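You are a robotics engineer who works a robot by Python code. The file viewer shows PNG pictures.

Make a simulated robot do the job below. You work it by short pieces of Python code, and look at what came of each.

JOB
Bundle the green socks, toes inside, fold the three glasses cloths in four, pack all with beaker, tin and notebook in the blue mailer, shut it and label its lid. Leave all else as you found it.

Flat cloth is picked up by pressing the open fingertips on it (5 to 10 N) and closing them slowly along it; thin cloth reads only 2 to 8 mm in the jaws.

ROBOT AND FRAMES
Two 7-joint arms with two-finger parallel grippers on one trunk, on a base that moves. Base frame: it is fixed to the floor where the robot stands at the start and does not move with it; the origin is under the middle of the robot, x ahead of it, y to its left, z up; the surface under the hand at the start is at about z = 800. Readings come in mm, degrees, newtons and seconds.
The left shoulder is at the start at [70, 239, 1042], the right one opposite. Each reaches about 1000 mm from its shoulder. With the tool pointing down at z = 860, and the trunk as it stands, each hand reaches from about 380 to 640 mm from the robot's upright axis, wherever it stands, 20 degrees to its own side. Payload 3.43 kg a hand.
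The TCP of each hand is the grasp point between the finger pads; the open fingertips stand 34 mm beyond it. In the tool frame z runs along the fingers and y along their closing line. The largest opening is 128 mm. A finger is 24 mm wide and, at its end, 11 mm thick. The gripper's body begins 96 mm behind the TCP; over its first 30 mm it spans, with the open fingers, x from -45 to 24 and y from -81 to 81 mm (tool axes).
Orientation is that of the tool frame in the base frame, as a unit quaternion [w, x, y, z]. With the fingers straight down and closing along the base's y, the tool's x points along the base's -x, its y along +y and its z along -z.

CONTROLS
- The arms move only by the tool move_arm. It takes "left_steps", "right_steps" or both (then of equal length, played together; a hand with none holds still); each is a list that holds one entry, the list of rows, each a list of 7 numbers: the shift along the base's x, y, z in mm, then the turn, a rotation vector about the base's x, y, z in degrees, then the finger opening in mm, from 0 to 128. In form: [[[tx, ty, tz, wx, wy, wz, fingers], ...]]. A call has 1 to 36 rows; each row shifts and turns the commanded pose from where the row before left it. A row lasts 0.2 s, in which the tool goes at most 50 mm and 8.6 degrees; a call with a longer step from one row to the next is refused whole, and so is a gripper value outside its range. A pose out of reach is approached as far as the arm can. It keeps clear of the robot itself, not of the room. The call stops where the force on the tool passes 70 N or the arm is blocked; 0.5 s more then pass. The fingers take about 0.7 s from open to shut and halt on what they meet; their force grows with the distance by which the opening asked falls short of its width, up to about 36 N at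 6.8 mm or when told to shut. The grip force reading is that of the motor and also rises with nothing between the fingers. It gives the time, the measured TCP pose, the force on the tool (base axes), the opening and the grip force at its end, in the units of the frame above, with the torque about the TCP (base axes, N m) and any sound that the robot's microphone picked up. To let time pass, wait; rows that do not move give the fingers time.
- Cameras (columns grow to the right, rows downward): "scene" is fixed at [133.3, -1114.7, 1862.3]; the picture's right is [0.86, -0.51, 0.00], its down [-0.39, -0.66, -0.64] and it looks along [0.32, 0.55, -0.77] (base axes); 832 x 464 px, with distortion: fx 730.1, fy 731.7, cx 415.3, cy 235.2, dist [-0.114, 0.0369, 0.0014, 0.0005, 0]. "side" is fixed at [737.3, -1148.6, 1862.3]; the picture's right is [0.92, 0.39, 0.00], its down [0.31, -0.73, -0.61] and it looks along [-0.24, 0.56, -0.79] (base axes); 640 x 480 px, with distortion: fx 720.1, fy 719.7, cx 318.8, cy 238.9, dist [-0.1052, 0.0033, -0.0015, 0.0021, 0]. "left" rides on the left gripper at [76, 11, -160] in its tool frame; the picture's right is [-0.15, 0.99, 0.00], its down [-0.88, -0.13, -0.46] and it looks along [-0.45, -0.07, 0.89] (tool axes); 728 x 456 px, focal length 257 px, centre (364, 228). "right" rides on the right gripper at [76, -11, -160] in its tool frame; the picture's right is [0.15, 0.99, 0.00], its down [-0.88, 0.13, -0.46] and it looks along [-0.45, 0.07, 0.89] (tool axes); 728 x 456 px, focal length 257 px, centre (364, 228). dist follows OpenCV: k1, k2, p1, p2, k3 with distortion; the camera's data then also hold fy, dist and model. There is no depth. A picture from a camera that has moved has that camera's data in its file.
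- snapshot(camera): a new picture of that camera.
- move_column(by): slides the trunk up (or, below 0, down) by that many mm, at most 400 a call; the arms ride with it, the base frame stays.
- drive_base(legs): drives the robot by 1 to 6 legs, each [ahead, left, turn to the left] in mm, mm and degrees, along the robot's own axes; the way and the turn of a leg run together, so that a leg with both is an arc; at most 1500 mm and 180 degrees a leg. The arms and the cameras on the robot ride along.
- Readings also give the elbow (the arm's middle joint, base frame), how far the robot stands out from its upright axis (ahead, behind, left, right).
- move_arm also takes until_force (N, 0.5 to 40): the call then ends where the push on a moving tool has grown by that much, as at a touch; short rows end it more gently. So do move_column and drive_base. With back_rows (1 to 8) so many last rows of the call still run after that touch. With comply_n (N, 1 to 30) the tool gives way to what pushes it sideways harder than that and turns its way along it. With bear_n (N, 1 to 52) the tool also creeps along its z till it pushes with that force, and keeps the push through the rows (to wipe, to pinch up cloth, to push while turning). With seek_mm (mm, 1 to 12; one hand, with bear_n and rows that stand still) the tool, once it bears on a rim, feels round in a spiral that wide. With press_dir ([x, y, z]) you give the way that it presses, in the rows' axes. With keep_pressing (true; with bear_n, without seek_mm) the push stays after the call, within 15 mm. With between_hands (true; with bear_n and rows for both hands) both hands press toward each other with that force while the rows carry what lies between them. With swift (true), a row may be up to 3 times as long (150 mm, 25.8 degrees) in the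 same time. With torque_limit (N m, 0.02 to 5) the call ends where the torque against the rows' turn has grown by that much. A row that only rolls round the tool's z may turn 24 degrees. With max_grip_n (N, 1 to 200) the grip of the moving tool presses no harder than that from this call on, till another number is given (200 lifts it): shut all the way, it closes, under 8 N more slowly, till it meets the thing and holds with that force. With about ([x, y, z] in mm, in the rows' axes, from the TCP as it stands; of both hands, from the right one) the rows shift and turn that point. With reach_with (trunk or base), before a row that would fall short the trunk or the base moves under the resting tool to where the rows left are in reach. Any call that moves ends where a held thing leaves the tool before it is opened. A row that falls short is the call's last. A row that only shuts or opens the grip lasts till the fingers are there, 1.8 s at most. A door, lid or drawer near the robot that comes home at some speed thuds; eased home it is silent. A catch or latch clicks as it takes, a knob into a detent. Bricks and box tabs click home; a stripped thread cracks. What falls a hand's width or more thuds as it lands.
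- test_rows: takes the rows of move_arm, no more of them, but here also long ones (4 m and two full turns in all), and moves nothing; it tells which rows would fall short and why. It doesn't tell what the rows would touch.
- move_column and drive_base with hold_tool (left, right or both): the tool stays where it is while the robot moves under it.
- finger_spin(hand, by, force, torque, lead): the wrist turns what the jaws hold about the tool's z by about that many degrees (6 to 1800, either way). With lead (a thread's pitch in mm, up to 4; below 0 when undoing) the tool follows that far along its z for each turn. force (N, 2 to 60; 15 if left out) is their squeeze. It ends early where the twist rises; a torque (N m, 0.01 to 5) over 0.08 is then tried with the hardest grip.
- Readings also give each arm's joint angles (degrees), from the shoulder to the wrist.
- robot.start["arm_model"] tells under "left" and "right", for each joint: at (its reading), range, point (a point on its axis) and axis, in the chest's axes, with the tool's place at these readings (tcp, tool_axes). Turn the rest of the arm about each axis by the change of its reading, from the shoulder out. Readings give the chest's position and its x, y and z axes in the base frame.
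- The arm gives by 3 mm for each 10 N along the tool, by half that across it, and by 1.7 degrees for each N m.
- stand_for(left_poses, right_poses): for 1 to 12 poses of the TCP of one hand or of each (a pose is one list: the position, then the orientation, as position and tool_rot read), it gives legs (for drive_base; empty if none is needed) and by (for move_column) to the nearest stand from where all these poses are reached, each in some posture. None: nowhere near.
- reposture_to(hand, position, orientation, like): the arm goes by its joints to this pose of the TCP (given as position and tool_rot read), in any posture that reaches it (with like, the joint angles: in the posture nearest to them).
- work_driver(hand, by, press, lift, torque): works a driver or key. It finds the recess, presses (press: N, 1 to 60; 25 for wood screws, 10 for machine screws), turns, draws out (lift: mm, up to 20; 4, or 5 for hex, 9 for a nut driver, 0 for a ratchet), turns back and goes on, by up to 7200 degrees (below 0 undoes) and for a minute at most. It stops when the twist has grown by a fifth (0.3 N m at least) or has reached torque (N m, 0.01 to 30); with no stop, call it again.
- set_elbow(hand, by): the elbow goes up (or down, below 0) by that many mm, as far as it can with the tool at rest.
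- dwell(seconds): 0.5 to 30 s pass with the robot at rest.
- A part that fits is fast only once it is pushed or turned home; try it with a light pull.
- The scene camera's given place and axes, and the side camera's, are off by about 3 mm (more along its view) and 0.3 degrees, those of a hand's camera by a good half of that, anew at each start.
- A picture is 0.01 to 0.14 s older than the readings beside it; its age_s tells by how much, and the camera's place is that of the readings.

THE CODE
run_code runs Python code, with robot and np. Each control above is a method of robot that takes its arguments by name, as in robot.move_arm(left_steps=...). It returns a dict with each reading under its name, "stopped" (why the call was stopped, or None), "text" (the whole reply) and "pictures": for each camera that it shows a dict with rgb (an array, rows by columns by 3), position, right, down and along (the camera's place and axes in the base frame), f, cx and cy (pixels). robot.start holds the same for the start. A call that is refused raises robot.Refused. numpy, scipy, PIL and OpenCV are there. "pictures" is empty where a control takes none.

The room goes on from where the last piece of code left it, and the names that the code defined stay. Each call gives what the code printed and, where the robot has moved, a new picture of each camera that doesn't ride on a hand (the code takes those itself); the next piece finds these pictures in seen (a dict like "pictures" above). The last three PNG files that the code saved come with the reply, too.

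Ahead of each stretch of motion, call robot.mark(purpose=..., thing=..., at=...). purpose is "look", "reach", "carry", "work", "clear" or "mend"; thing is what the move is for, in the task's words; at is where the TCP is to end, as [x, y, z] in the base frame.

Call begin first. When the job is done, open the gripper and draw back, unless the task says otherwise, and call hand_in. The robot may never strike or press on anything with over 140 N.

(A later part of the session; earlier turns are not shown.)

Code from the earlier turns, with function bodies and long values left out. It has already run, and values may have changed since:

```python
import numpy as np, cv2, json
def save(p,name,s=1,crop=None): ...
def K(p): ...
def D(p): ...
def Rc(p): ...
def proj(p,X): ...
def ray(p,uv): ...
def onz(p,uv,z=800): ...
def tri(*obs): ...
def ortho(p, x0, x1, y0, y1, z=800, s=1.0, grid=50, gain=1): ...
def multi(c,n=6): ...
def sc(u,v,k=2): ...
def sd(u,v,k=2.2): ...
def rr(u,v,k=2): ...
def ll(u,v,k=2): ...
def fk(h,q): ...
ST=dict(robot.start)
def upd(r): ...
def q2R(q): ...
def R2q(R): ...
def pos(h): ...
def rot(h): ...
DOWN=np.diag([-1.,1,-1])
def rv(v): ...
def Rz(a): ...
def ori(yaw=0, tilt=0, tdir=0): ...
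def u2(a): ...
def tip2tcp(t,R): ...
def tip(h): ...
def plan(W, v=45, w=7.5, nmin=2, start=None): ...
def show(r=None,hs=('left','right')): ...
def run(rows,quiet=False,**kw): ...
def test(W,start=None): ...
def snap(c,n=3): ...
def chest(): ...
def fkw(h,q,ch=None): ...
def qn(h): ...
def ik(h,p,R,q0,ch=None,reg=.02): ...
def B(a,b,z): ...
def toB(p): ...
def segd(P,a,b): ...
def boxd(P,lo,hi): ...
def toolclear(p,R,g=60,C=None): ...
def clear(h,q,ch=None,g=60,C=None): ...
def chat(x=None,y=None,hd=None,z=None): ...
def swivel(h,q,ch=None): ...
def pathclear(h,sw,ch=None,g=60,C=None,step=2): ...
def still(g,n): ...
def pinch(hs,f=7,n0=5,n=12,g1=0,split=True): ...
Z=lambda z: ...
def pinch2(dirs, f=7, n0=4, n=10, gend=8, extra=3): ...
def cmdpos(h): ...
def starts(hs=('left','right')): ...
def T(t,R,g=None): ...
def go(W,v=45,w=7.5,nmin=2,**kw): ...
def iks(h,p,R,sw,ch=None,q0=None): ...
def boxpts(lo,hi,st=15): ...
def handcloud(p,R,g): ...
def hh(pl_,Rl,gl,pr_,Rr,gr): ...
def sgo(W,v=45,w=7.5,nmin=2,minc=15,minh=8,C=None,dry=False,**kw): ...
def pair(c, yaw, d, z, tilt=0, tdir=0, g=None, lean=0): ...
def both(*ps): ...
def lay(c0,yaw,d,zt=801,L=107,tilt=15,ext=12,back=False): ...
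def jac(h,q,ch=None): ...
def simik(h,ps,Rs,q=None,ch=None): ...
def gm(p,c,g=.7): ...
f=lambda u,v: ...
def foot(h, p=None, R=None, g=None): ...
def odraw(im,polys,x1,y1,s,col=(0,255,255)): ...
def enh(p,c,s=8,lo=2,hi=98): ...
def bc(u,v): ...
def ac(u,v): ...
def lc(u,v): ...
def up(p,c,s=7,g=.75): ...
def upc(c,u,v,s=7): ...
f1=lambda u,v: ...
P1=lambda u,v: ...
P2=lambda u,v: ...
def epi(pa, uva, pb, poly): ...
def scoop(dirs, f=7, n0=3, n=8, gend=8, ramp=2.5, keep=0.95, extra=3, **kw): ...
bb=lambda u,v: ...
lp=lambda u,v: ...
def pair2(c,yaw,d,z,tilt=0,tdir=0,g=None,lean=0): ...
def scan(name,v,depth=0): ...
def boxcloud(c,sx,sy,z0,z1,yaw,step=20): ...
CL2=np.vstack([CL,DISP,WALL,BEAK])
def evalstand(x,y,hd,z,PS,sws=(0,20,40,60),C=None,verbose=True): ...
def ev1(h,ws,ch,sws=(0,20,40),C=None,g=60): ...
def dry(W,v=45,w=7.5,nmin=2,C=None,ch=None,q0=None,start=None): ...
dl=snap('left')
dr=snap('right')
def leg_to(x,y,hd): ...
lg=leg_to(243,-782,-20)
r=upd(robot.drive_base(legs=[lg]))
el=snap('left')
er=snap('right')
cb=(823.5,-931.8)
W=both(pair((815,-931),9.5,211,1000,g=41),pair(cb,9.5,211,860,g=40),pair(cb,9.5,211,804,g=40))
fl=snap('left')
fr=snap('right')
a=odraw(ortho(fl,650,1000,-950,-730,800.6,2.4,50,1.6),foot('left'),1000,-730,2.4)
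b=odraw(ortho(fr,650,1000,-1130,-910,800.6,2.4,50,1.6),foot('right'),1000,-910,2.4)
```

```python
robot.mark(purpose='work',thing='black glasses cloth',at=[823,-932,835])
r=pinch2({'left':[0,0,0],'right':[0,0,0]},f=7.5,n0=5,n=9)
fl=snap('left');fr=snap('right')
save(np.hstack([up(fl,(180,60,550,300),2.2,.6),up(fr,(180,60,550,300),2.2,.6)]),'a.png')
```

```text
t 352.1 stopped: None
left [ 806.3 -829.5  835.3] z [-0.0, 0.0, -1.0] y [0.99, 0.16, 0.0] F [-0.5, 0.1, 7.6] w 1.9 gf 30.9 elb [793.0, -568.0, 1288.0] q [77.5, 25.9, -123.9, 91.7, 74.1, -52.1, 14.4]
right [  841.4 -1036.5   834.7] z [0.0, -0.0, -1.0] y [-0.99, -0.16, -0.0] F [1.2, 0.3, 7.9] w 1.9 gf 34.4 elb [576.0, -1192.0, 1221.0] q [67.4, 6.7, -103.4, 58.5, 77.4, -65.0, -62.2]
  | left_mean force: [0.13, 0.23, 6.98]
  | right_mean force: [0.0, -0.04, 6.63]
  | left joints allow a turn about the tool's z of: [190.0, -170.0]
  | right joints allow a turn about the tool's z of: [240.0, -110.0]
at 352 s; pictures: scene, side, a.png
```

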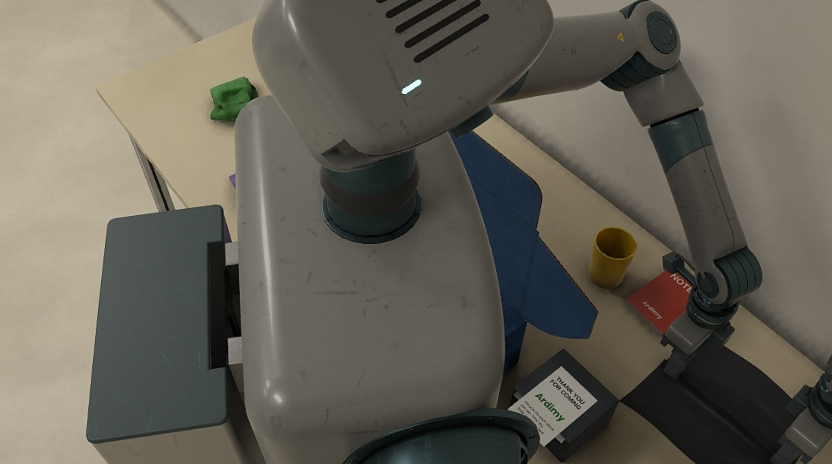

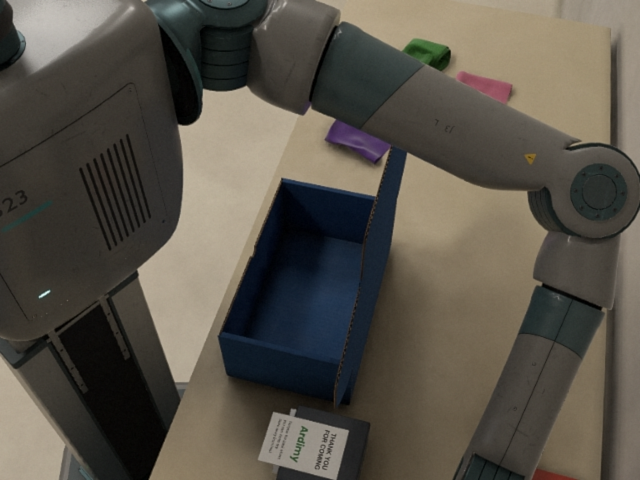

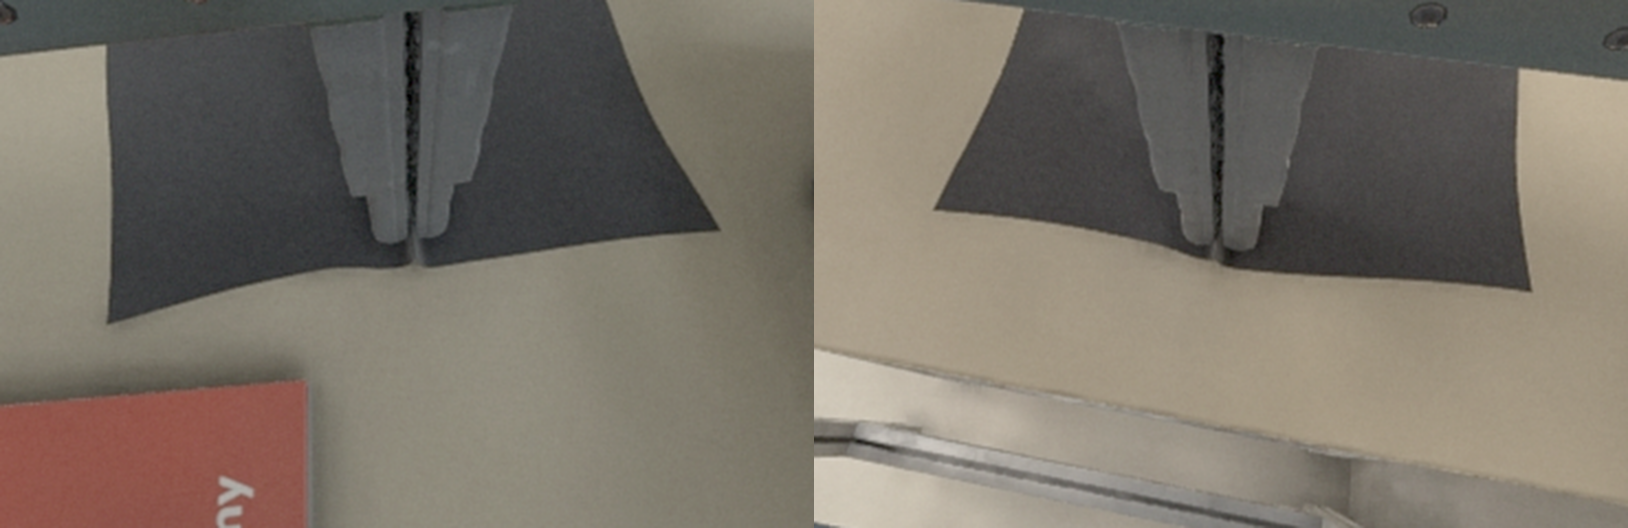

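```python
c0=(862,-934);yl=-5
Wl=both(pair((826,-932),8,211,850),pair((845,-933),1,211,905),pair(c0,yl,211,926))
Wy=both(*lay(c0,yl,211,801,107,22,12,True))
qe=dry(Wl,C=CL2,v=30)
stt={h:(Wl[h][-1][0],Wl[h][-1][1],0) for h in Wl}
qe2=dry(Wy,C=CL2,v=25,q0=qe,start=stt)
e=u2(yl)[:2];s=u2(yl+90)[:2];cs=np.array(c0)-e*70
PS={'s0':pair(cs-s*122,yl-90,94,801,lean=4),'s1':pair(cs,yl-90,94,895,lean=4),'s2':pair(cs+s*100,yl-90,94,810,16,yl-90,lean=4)}
evalstand(228,-791,-20.1,1391,PS,(10,30),CL2);print(cs-s*122)
```

```text
left N 7 min (('body', 58), 7) sw 25->24 qend [  90.   30. -121.   93.   88.  -59.  -11.] margin [ 80.  49.  23.  46.  76.  56. 158.]
right N 7 min (('body', 101), 7) sw 4->4 qend [ 77.  11. -99.  70.  82. -75. -44.] margin [ 93.  30.  44.  56.  82.  40. 110.]
left N 9 min (('wrist', 3), 9) sw 24->23 qend [  74.   25. -129.  114.   33.  -71.   39.] margin [ 80.  48.  18.  30.  76.  44. 133.]
right N 9 min (('body', 101), 0) sw 4->4 qend [  64.   24. -109.  103.   34.  -65.   -6.] margin [ 93.  34.  38.  41.  82.  40. 128.]
left 10 s0:up37(44,-114) s1:ca69(80,-102) s2:ca34(84,-117)
left 30 s0:up62(44,-116) s1:ca69(80,-103) s2:ca34(84,-117)
right 10 s0:bo143(89,65) s1:fi97(95,78) s2:ca37(65,78)
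right 30 s0:bo143(89,72) s1:fi97(95,82) s2:ca37(65,80)
[  781.6 -1049.4]
at 352 s; pictures: none, as the robot has not moved
```

```python
for c0,yl,tl in [((868,-938),-5,16),((868,-940),-8,17),((872,-940),-5,18)]:
    print(c0,yl,tl)
    Wl=both(pair((826,-932),8,211,850),pair((848,-935),1,211,905),pair(c0,yl,211,926))
    Wy=both(*lay(c0,yl,211,801,107,tl,12,True))
    qe=dry(Wl,C=CL2,v=30)
    stt={h:(Wl[h][-1][0],Wl[h][-1][1],0) for h in Wl}
    qe2=dry(Wy,C=CL2,v=25,q0=qe,start=stt)
    e=u2(yl)[:2];s=u2(yl+90)[:2];cs=np.array(c0)-e*70
    PS={'s0':pair(cs-s*122,yl-90,94,801,lean=4),'s1':pair(cs,yl-90,94,895,lean=4),'s2':pair(cs+s*100,yl-90,94,810,16,yl-90,lean=4)}
    evalstand(228,-791,-20.1,1391,PS,(20,),CL2)
```

```text
(868, -938) -5 16
left N 7 min (('body', 54), 7) sw 25->24 qend [  89.   29. -120.   91.   89.  -60.  -12.] margin [ 81.  49.  23.  46.  75.  55. 158.]
right N 7 min (('body', 96), 7) sw 4->4 qend [ 77.  11. -99.  69.  82. -75. -45.] margin [ 93.  30.  44.  56.  82.  40. 110.]
left N 9 min (('body', 26), 9) sw 24->24 qend [  76.   26. -128.  111.   42.  -64.   33.] margin [ 81.  49.  19.  33.  75.  51. 139.]
right N 9 min (('body', 96), 0) sw 4->5 qend [  66.   23. -109.   99.   45.  -63.  -12.] margin [ 93.  33.  38.  45.  82.  40. 126.]
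left 20 s0:up50(40,-117) s1:ca63(78,-103) s2:ca28(83,-118)
right 20 s0:bo149(88,67) s1:fi104(93,79) s2:ca43(64,78)
(868, -940) -8 17
left N 7 min (('body', 47), 7) sw 25->24 qend [  89.   29. -120.   90.   89.  -60.  -16.] margin [ 81.  49.  23.  46.  75.  55. 156.]
right N 7 min (('body', 100), 7) sw 4->4 qend [ 77.  11. -99.  70.  82. -75. -41.] margin [ 93.  30.  44.  56.  82.  40. 110.]
left N 9 min (('body', 29), 9) sw 24->24 qend [  76.   27. -128.  111.   40.  -64.   30.] margin [ 81.  50.  19.  33.  75.  51. 142.]
right N 9 min (('body', 100), 0) sw 4->5 qend [  65.   22. -109.  100.   42.  -65.   -7.] margin [ 93.  34.  38.  44.  82.  40. 130.]
left 20 s0:up50(42,-118) s1:ca62(78,-106) s2:ca18(81,-124)
right 20 s0:bo143(89,72) s1:ca101(93,82) s2:ca50(61,79)
(872, -940) -5 18
left N 7 min (('body', 50), 7) sw 25->24 qend [  89.   29. -120.   90.   89.  -60.  -13.] margin [ 81.  49.  23.  46.  75.  55. 158.]
right N 7 min (('body', 92), 7) sw 4->4 qend [ 77.  10. -99.  67.  82. -75. -46.] margin [ 93.  30.  44.  56.  82.  40. 110.]
left N 9 min (('body', 27), 9) sw 24->23 qend [  76.   25. -128.  111.   39.  -65.   34.] margin [ 81.  48.  19.  33.  75.  50. 138.]
right N 9 min (('body', 92), 0) sw 4->5 qend [  65.   23. -109.   99.   42.  -63.  -11.] margin [ 93.  33.  38.  45.  82.  40. 126.]
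left 20 s0:up49(38,-119) s1:ca59(77,-104) s2:ca24(82,-119)
right 20 s0:bo152(87,66) s1:fi109(93,78) s2:ca47(63,78)
at 352 s; pictures: none, as the robot has not moved
```

```python
c0,yl,tl=(868,-938),-4,16
Wl=both(pair((826,-932),8,211,850),pair((848,-935),2,211,905),pair(c0,yl,211,926))
robot.mark(purpose='work',thing='black glasses cloth',at=[868,-938,960])
sgo(Wl,v=28,C=CL2)
fl=snap('left');fr=snap('right');ps=snap('scene')
save(np.hstack([up(fl,(230,60,500,300),2.8,.55),up(fr,(230,60,500,300),2.8,.55)]),'a.png');save(gm(ps,(600,230,832,464),.6),'b.png',4)
```

```text
left sw 25 min ('body', 55) row 7 of 7 maxerr 0.0 qend [  89.6   28.5 -121.3   90.8   89.   -58.6  -11.2]
right sw 4 min ('body', 94) row 7 of 7 maxerr 0.0 qend [ 77.2  10.1 -99.9  67.1  82.8 -74.  -47. ]
hands (('wrist', 109), 0)
t 354.1 stopped: None
left [ 875.  -832.6  960.1] z [-0.0, 0.0, -1.0] y [1.0, -0.07, -0.0] F [0.0, -1.4, -0.3] w 1.9 gf 31.0 elb [804.0, -547.0, 1370.0] q [89.4, 29.5, -120.1, 92.3, 87.8, -59.7, -10.2]
right [  860.4 -1044.    959.1] z [-0.0, 0.01, -1.0] y [-1.0, 0.07, 0.0] F [0.4, 1.2, -0.6] w 1.9 gf 35.0 elb [586.0, -1227.0, 1291.0] q [77.1, 10.7, -99.0, 68.6, 82.1, -74.7, -46.1]
  | left joints allow a turn about the tool's z of: [160.0, -180.0]
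  | right joints allow a turn about the tool's z of: [220.0, -120.0]
at 355 s; pictures: scene, side, a.png, b.png
```

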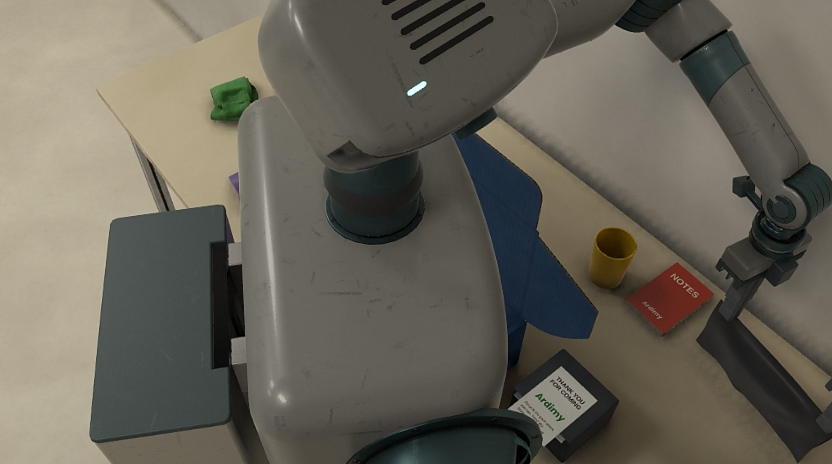

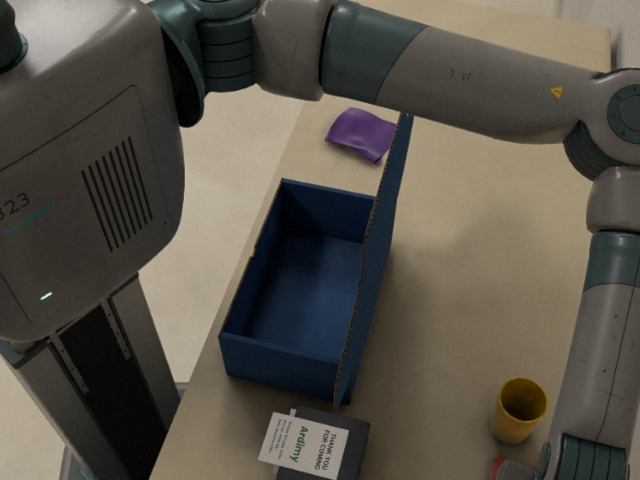

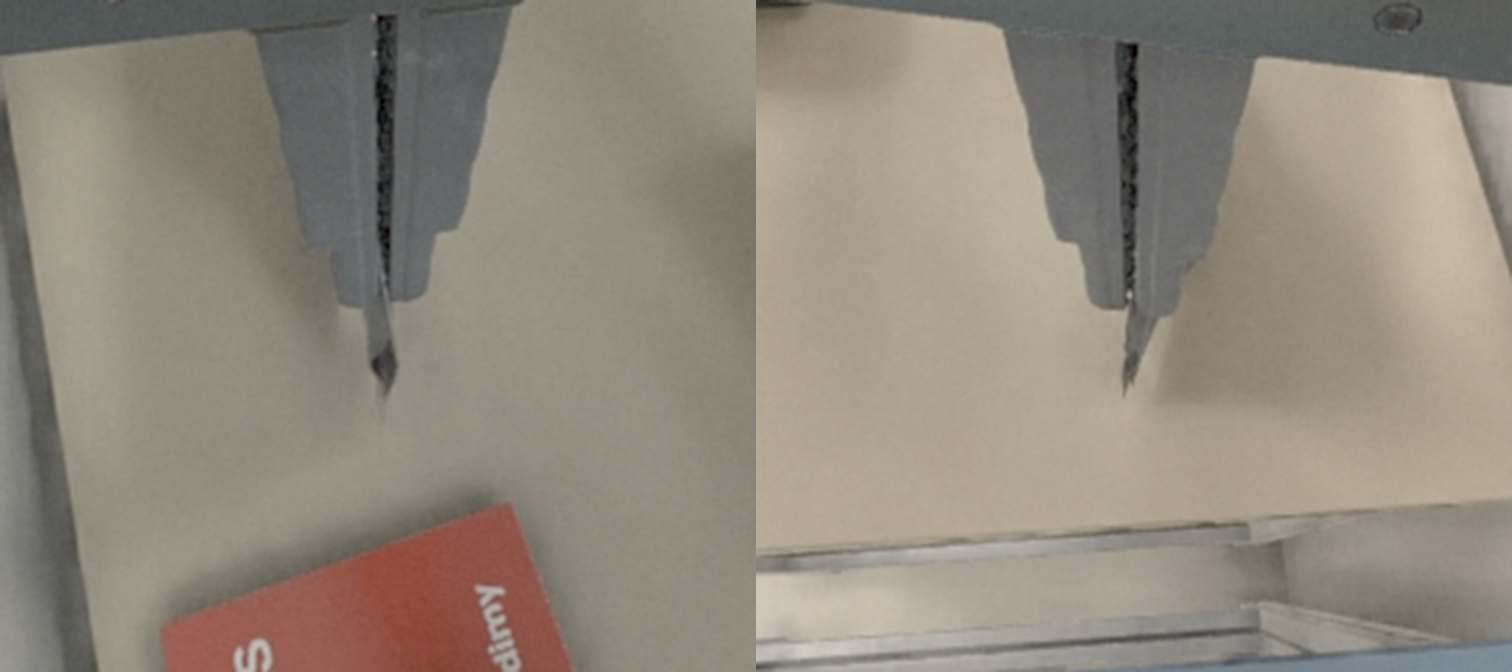

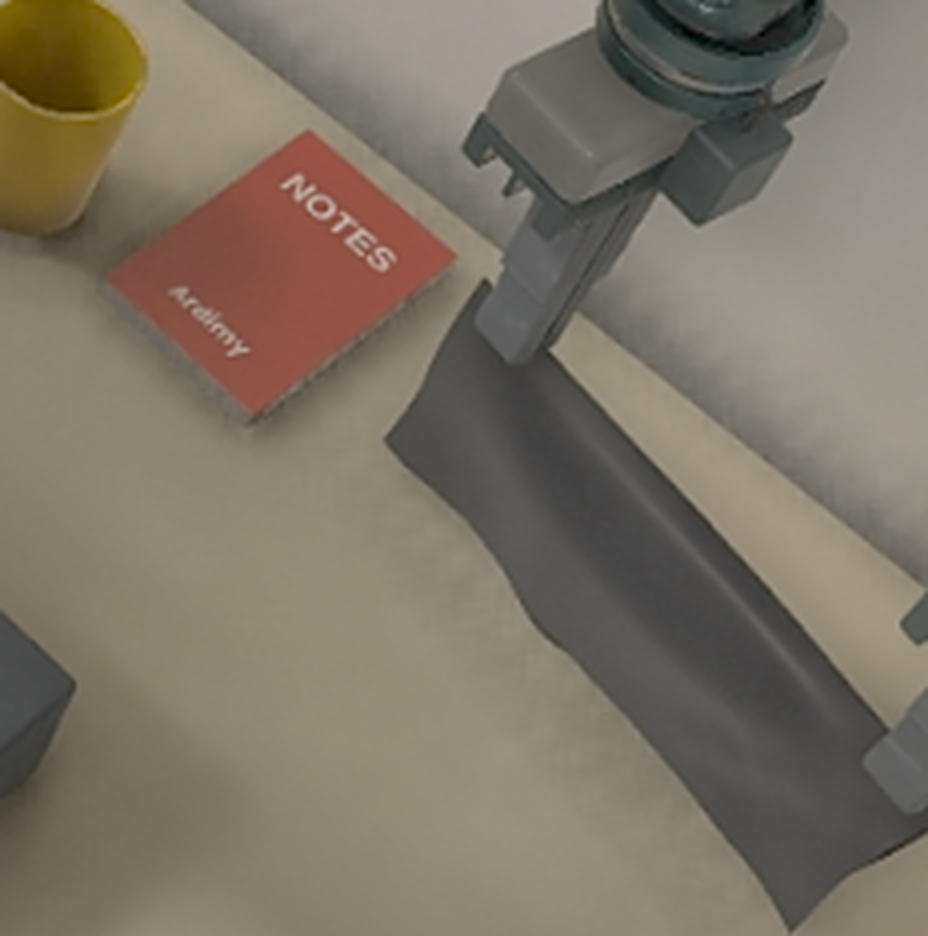

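```python
Wy=both(*lay(c0,yl,211,801,107,tl,14,True)[1:])
robot.mark(purpose='work',thing='black glasses cloth',at=[738,-930,843])
sgo(Wy,v=24,C=CL2)
fl=snap('left');fr=snap('right');ps=snap('scene')
save(np.hstack([up(fl,(160,60,500,300),2.4,.55),up(fr,(230,60,570,300),2.4,.55)]),'a.png');save(gm(ps,(600,230,832,464),.6),'b.png',4)
```

```text
left sw 24 min ('body', 28) row 9 of 9 maxerr 0.0 qend [  76.    24.6 -128.5  110.5   41.6  -64.2   34.8]
right sw 4 min ('body', 94) row 0 of 9 maxerr 0.0 qend [  64.3   23.4 -106.8   98.7   43.9  -63.6  -14.9]
hands (('wrist', 111), 2)
t 358.1 stopped: None
left [ 745.3 -822.9  841.5] z [0.27, -0.02, -0.96] y [0.96, -0.07, 0.27] F [1.1, 0.0, -0.1] w 1.9 gf 30.9 elb [785.0, -557.0, 1259.0] q [73.1, 27.0, -124.4, 110.9, 40.3, -66.4, 31.6]
right [  730.1 -1033.8   841.8] z [0.27, -0.01, -0.96] y [-0.96, 0.07, -0.27] F [0.3, 0.4, -0.5] w 1.9 gf 34.6 elb [509.0, -1295.0, 1213.0] q [65.6, 22.9, -108.7, 99.0, 44.1, -62.8, -13.4]
  | left joints allow a turn about the tool's z of: [220.0, -240.0]
  | right joints allow a turn about the tool's z of: [260.0, -190.0]
at 358 s; pictures: scene, side, a.png, b.png
```

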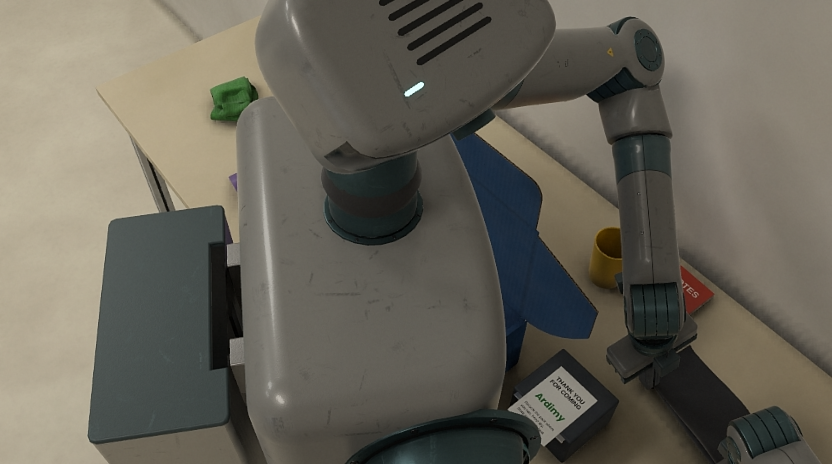

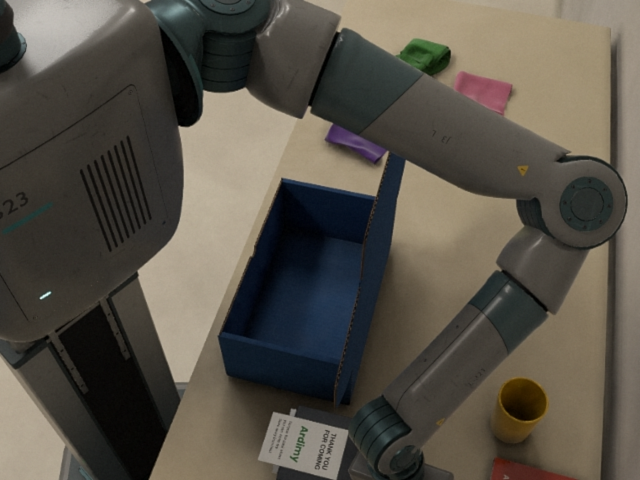

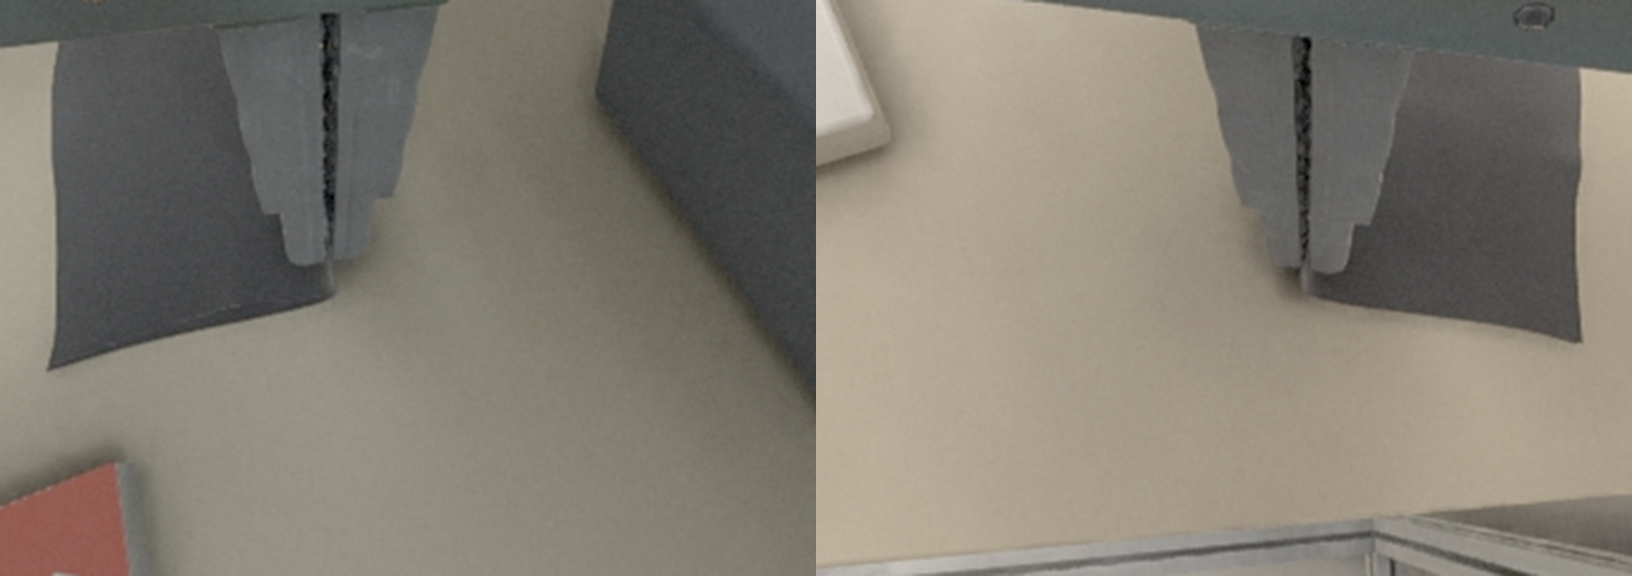

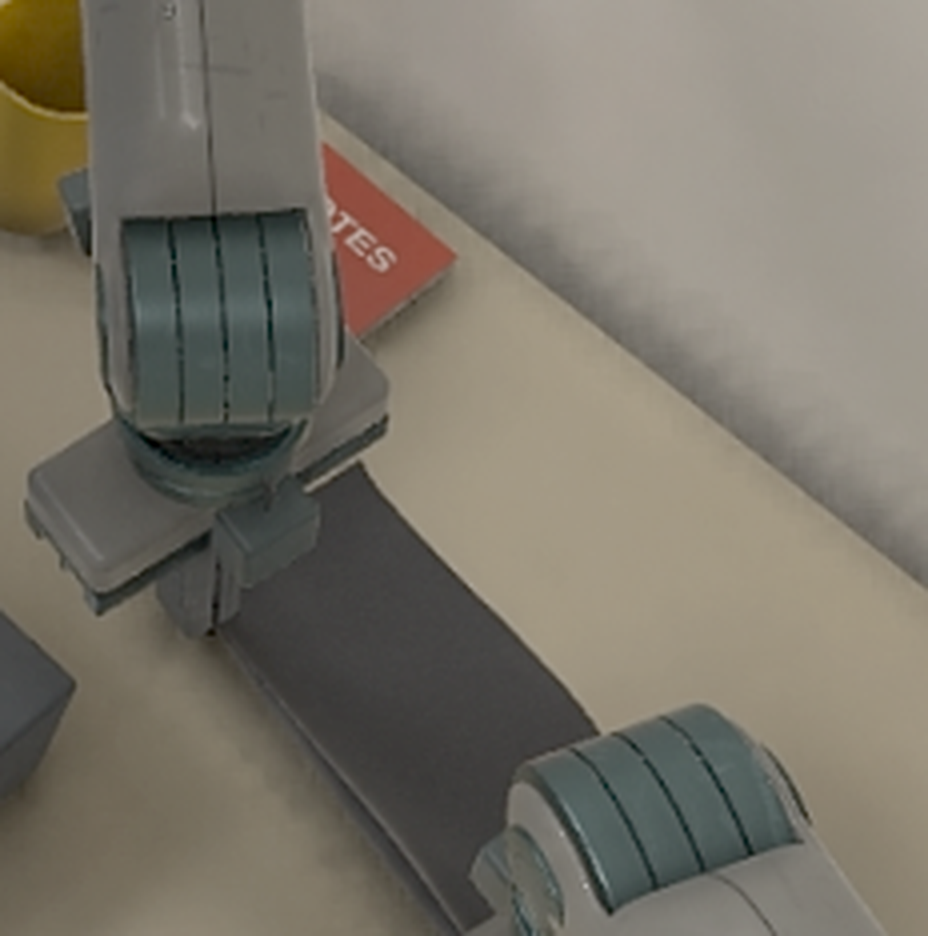

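```python
a=odraw(ortho(fl,680,920,-950,-750,801.5,3,50,1.6),foot('left'),920,-750,3);b=odraw(ortho(fr,680,920,-1110,-910,801.5,3,50,1.6),foot('right'),920,-910,3)
save(np.hstack([a,b]),'a.png')
e=u2(yl)[:2];s=u2(yl+90)[:2];ce=np.array(c0)-e*121
W=both(pair(ce-e*13,yl,211,812,9,yl,g=30),pair(ce-e*12,yl,205,850,2,yl,g=36),pair((768,-985),-48,165,865,g=36),pair((783,-1050),yl-90,96,835,g=36,lean=3))
dry(W,C=CL2,v=35);sgo(W,v=35,C=CL2,dry=True)
```

```text
left N 16 min (('body', 24), 0) sw 20->17 qend [  75.   -2. -115.   53.   96.  -62. -108.] margin [86. 21. 23. 33. 68. 49. 64.]
right N 16 min (('body', 138), 0) sw 5->-6 qend [ 62.  23. -94.  93.  60. -76.  58.] margin [ 99.  44.  38.  45.  96.  39. 114.]
left sw 20 min ('body', 27) row 0 of 16 maxerr 0.0 qend [  75.6   -2.9 -117.7   51.7   98.3  -61.1 -108.7]
right sw 5 min ('body', 139) row 0 of 16 maxerr 0.0 qend [  69.2   21.6 -105.4   92.2   65.5  -67.3   62.3]
hands (('body', 14), 16)
at 358 s; pictures: scene, side, a.png
```

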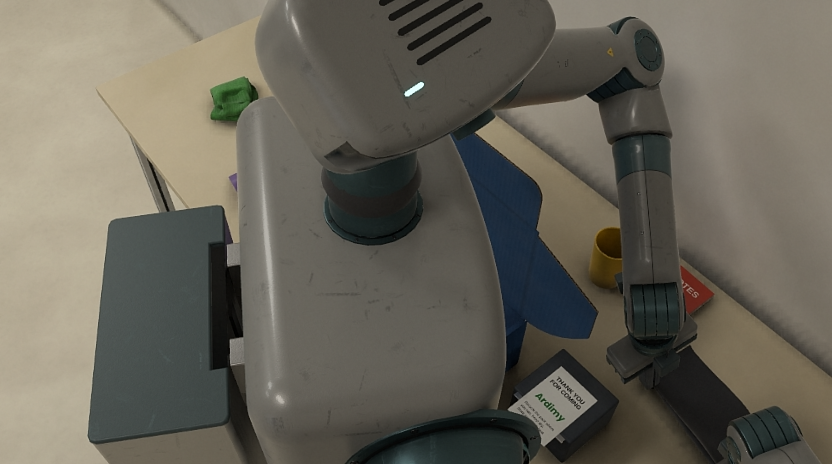

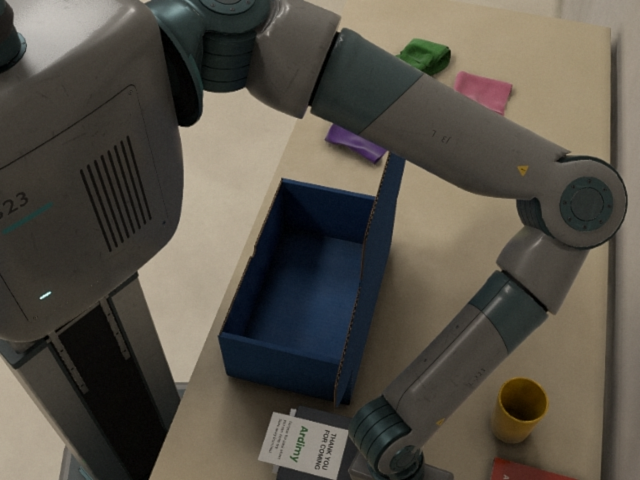

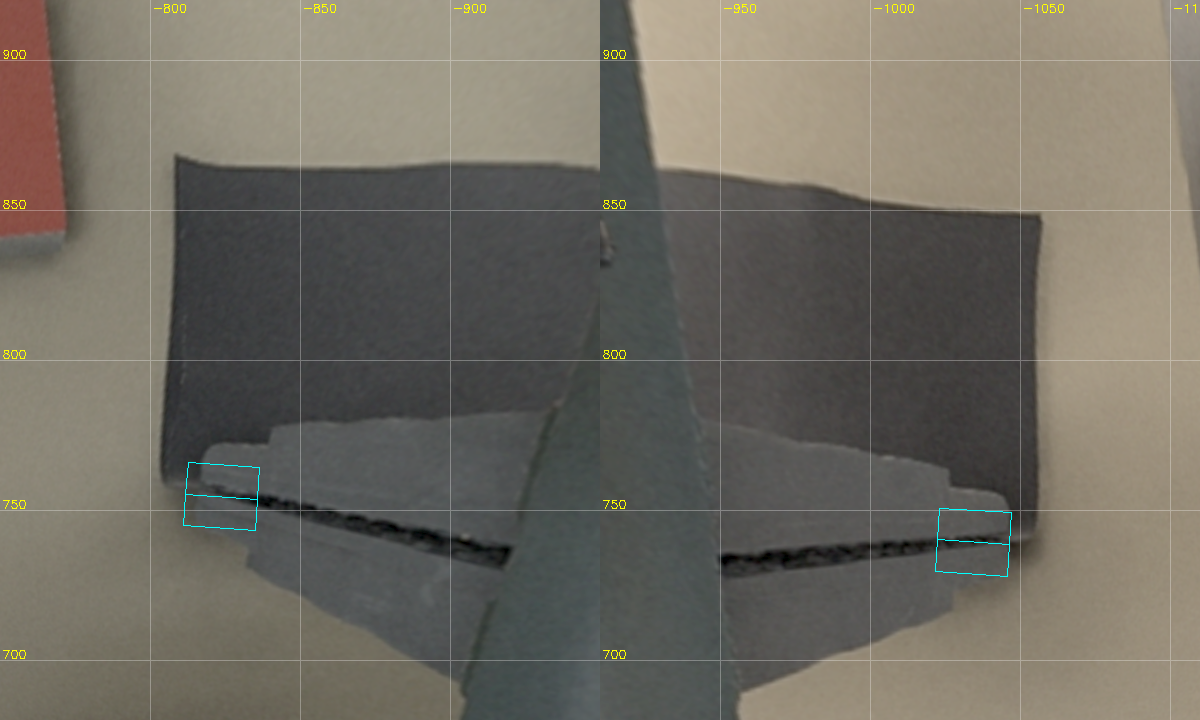

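```python
W=both(pair(ce-e*13,yl,211,812,9,yl,g=30),pair(ce-e*12,yl,205,850,2,yl,g=36),pair((770,-985),-46,165,865,g=36),pair((787,-1052),-90,96,828,g=36,lean=3))
robot.mark(purpose='reach',thing='black glasses cloth',at=[787,-1052,862])
sgo(W,v=35,C=CL2)
fl=snap('left');fr=snap('right');ps=snap('scene')
a=odraw(ortho(fl,680,900,-1110,-790,801.5,2.6,50,1.7),foot('left'),900,-790,2.6);b=odraw(ortho(fr,680,900,-1110,-790,801.5,2.6,50,1.7),foot('right'),900,-790,2.6)
save(np.hstack([a,b]),'a.png');save(np.hstack([up(fl,(230,60,560,300),2.4,.55),up(fr,(170,60,500,300),2.4,.55)]),'b.png')
```

```text
left sw 20 min ('body', 27) row 0 of 15 maxerr 0.0 qend [  74.8   -3.1 -117.9   50.    98.6  -60.6 -106.1]
right sw 5 min ('body', 139) row 0 of 15 maxerr 0.0 qend [  68.6   21.7 -105.2   90.5   65.7  -66.4   56.7]
hands (('body', 14), 15)
t 361.8 stopped: None
left [  837.  -1053.1   861.7] z [-0.05, -0.0, -1.0] y [0.0, -1.0, 0.0] F [0.3, 0.7, -0.7] w 35.9 gf 0.0 elb [745.0, -769.0, 1260.0] q [74.0, -1.7, -114.2, 51.9, 94.3, -62.1, -104.5]
right [  737.3 -1052.4   862. ] z [0.04, -0.0, -1.0] y [0.0, 1.0, -0.0] F [0.8, 0.2, -0.2] w 35.9 gf 0.0 elb [503.0, -1289.0, 1196.0] q [61.9, 22.6, -94.4, 91.0, 60.6, -74.6, 53.5]
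  | left joints allow a turn about the tool's z of: [60.0, -160.0]
  | right joints allow a turn about the tool's z of: [160.0, -140.0]
at 362 s; pictures: scene, side, a.png, b.png
```

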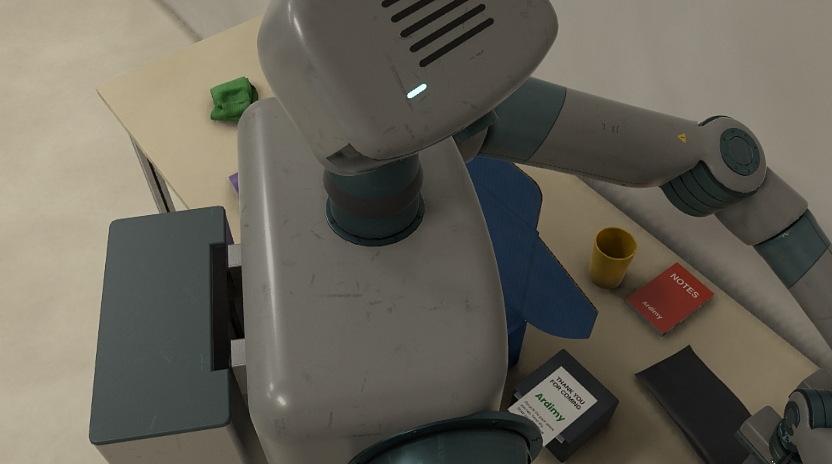

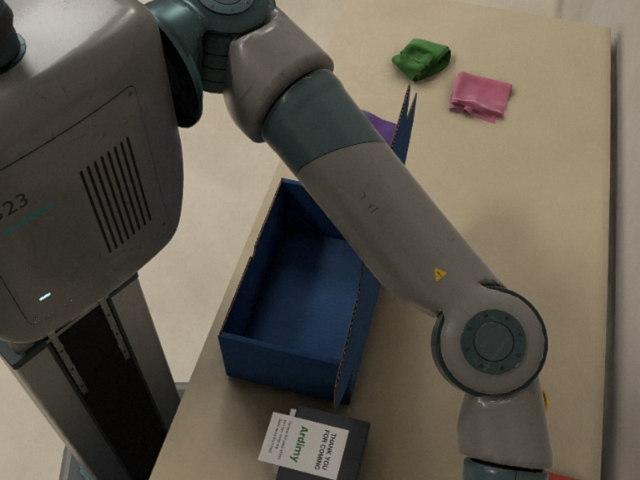

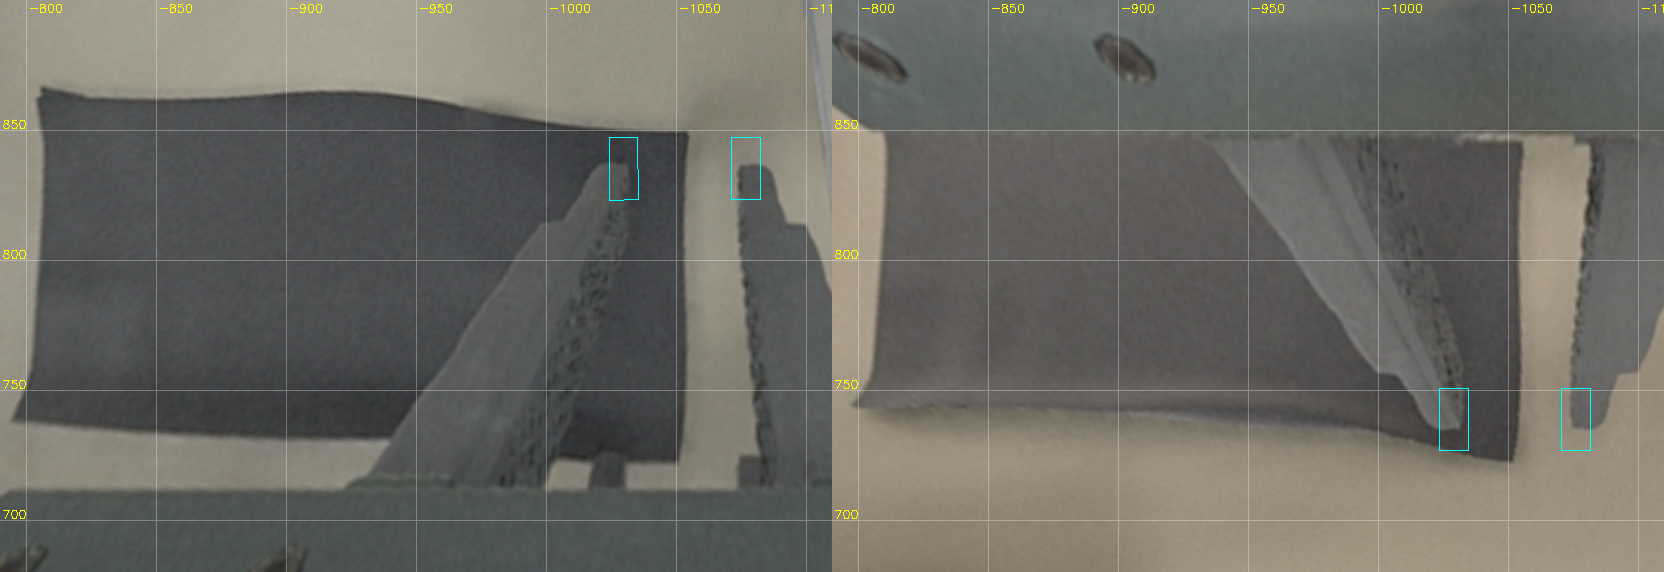

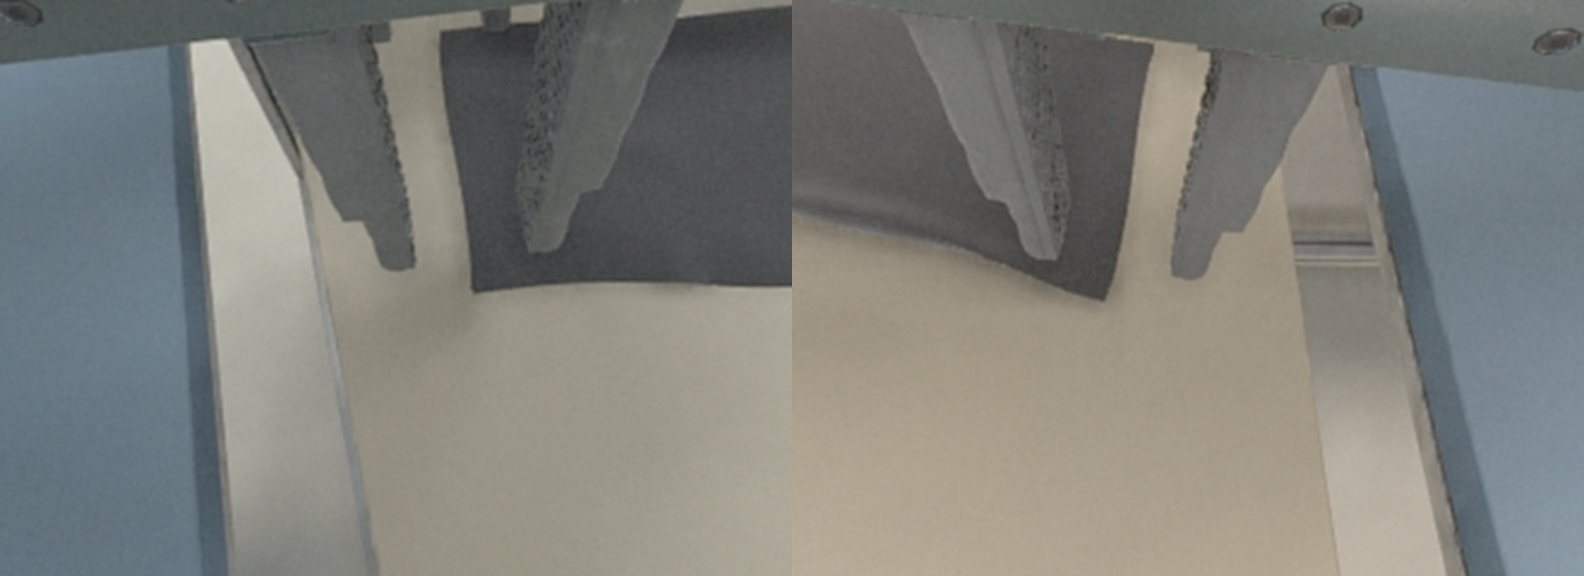

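```python
def pair2(pl,pr,yaw,z,tilt,tdir,g,ll,lr):
    Tm=ori(0,tilt,tdir)@DOWN.T
    return T((*pl,z),Tm@ori(yaw-90,ll,yaw-90),g),T((*pr,z),Tm@ori(yaw+90,lr,yaw+90),g)
W=both(pair2((835,-1051),(741,-1049),-90,805,1.2,90,36,1,5))
robot.mark(purpose='reach',thing='black glasses cloth',at=[788,-1050,836])
sgo(W,v=15,C=CL2,minh=5)
robot.mark(purpose='work',thing='black glasses cloth',at=[788,-1036,836])
r=scoop({'left':90,'right':90},f=8,n0=4,ramp=1.5)
fl=snap('left');fr=snap('right')
save(np.hstack([up(fl,(290,110,460,260),4.6,.5),up(fr,(270,110,440,260),4.6,.5)]),'b.png')
```

```text
left sw 16 min ('upper', 47) row 3 of 3 maxerr 0.0 qend [  71.4   -4.  -115.3   47.5   92.3  -61.6 -105. ]
right sw -5 min ('body', 152) row 3 of 3 maxerr 0.0 qend [ 59.5  22.8 -94.8  89.3  57.8 -69.9  52.8]
hands (('body', 12), 0)
t 363.6 stopped: None
left [  835.4 -1051.4   839.7] z [-0.02, 0.02, -1.0] y [-0.0, -1.0, -0.02] F [-0.3, 0.0, 0.2] w 35.9 gf 0.1 elb [735.0, -780.0, 1249.0] q [72.4, -3.6, -116.7, 49.1, 93.4, -60.7, -104.1]
right [  737.9 -1050.8   839.1] z [0.08, 0.02, -1.0] y [0.0, 1.0, 0.02] F [0.1, 0.2, 0.2] w 35.9 gf 0.0 elb [494.0, -1287.0, 1182.0] q [59.4, 22.8, -94.5, 89.6, 57.6, -70.6, 53.0]
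  | left joints allow a turn about the tool's z of: [60.0, -160.0]
  | right joints allow a turn about the tool's z of: [160.0, -140.0]
t 371.5 stopped: None
left [  834.7 -1040.1   836.1] z [-0.02, 0.05, -1.0] y [-0.0, -1.0, -0.05] F [-1.1, -0.8, 7.4] w 7.8 gf 7.7 elb [736.0, -775.0, 1246.0] q [71.9, -3.0, -116.4, 49.5, 92.3, -61.9, -104.0]
right [  739.1 -1037.3   835.5] z [0.09, 0.05, -0.99] y [0.0, 1.0, 0.05] F [1.0, -1.8, 8.3] w 8.4 gf 7.6 elb [493.0, -1282.0, 1176.0] q [58.3, 22.2, -93.6, 89.0, 57.4, -69.3, 52.9]
  | left_mean force: [-1.32, -0.97, 8.01]
  | right_mean force: [0.76, -1.96, 8.66]
  | left joints allow a turn about the tool's z of: [60.0, -160.0]
  | right joints allow a turn about the tool's z of: [160.0, -140.0]
at 372 s; pictures: scene, side, b.png
```

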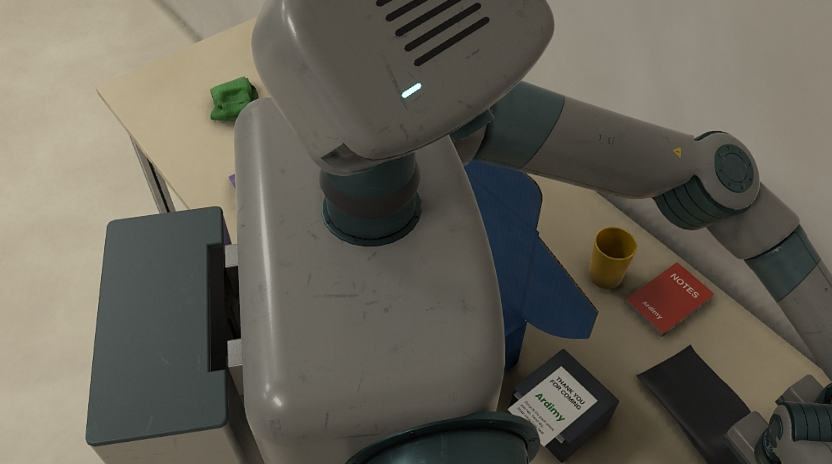

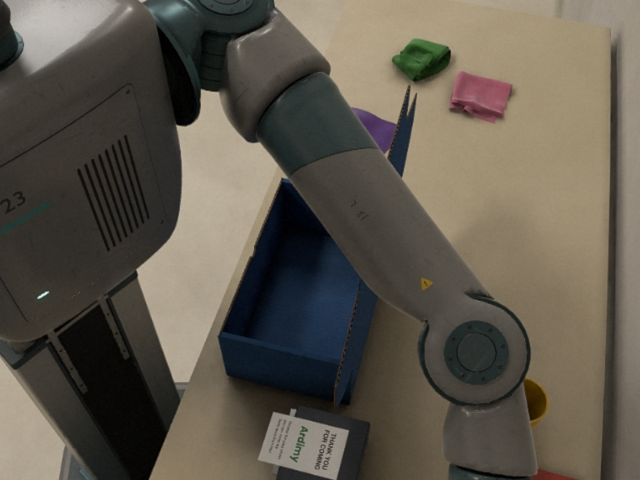

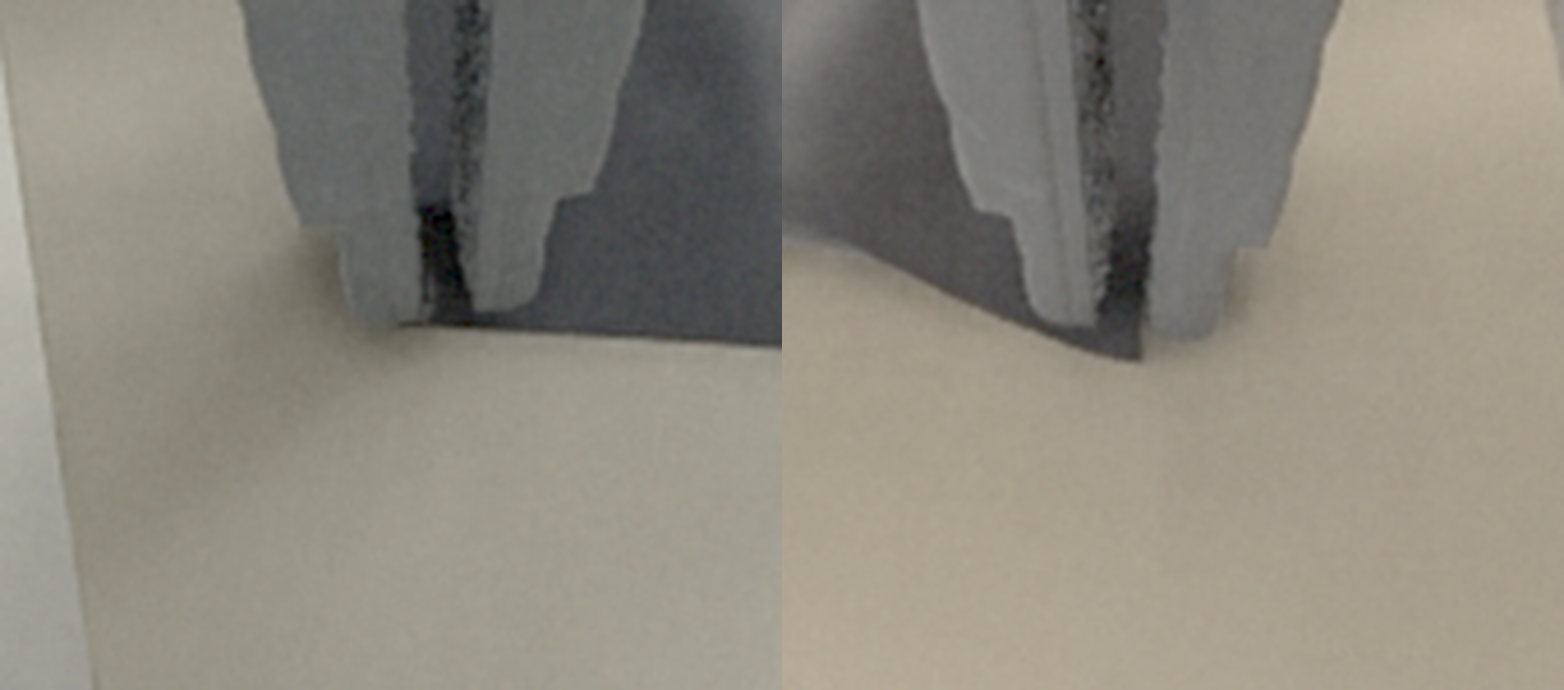

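```python
r=run({'left':still(0,3),'right':still(0,3)})
fl=snap('left');fr=snap('right')
save(np.hstack([up(fl,(290,110,460,260),4.6,.5),up(fr,(270,110,440,260),4.6,.5)]),'b.png')
```

```text
t 372.2 stopped: None
left [  834.7 -1040.    836.2] z [-0.02, 0.05, -1.0] y [-0.0, -1.0, -0.05] F [-1.2, -0.8, 7.0] w 7.8 gf 7.3 elb [736.0, -775.0, 1246.0] q [71.9, -2.9, -116.4, 49.6, 92.2, -61.9, -103.9]
right [  739.2 -1037.3   835.6] z [0.09, 0.05, -0.99] y [0.0, 1.0, 0.05] F [0.7, -1.4, 8.0] w 8.4 gf 8.2 elb [493.0, -1282.0, 1176.0] q [58.3, 22.2, -93.6, 89.0, 57.3, -69.3, 52.9]
  | left_mean force: [-1.23, -0.92, 7.12]
  | right_mean force: [0.7, -2.01, 8.11]
  | left joints allow a turn about the tool's z of: [60.0, -160.0]
  | right joints allow a turn about the tool's z of: [160.0, -140.0]
at 372 s; pictures: scene, side, b.png
```

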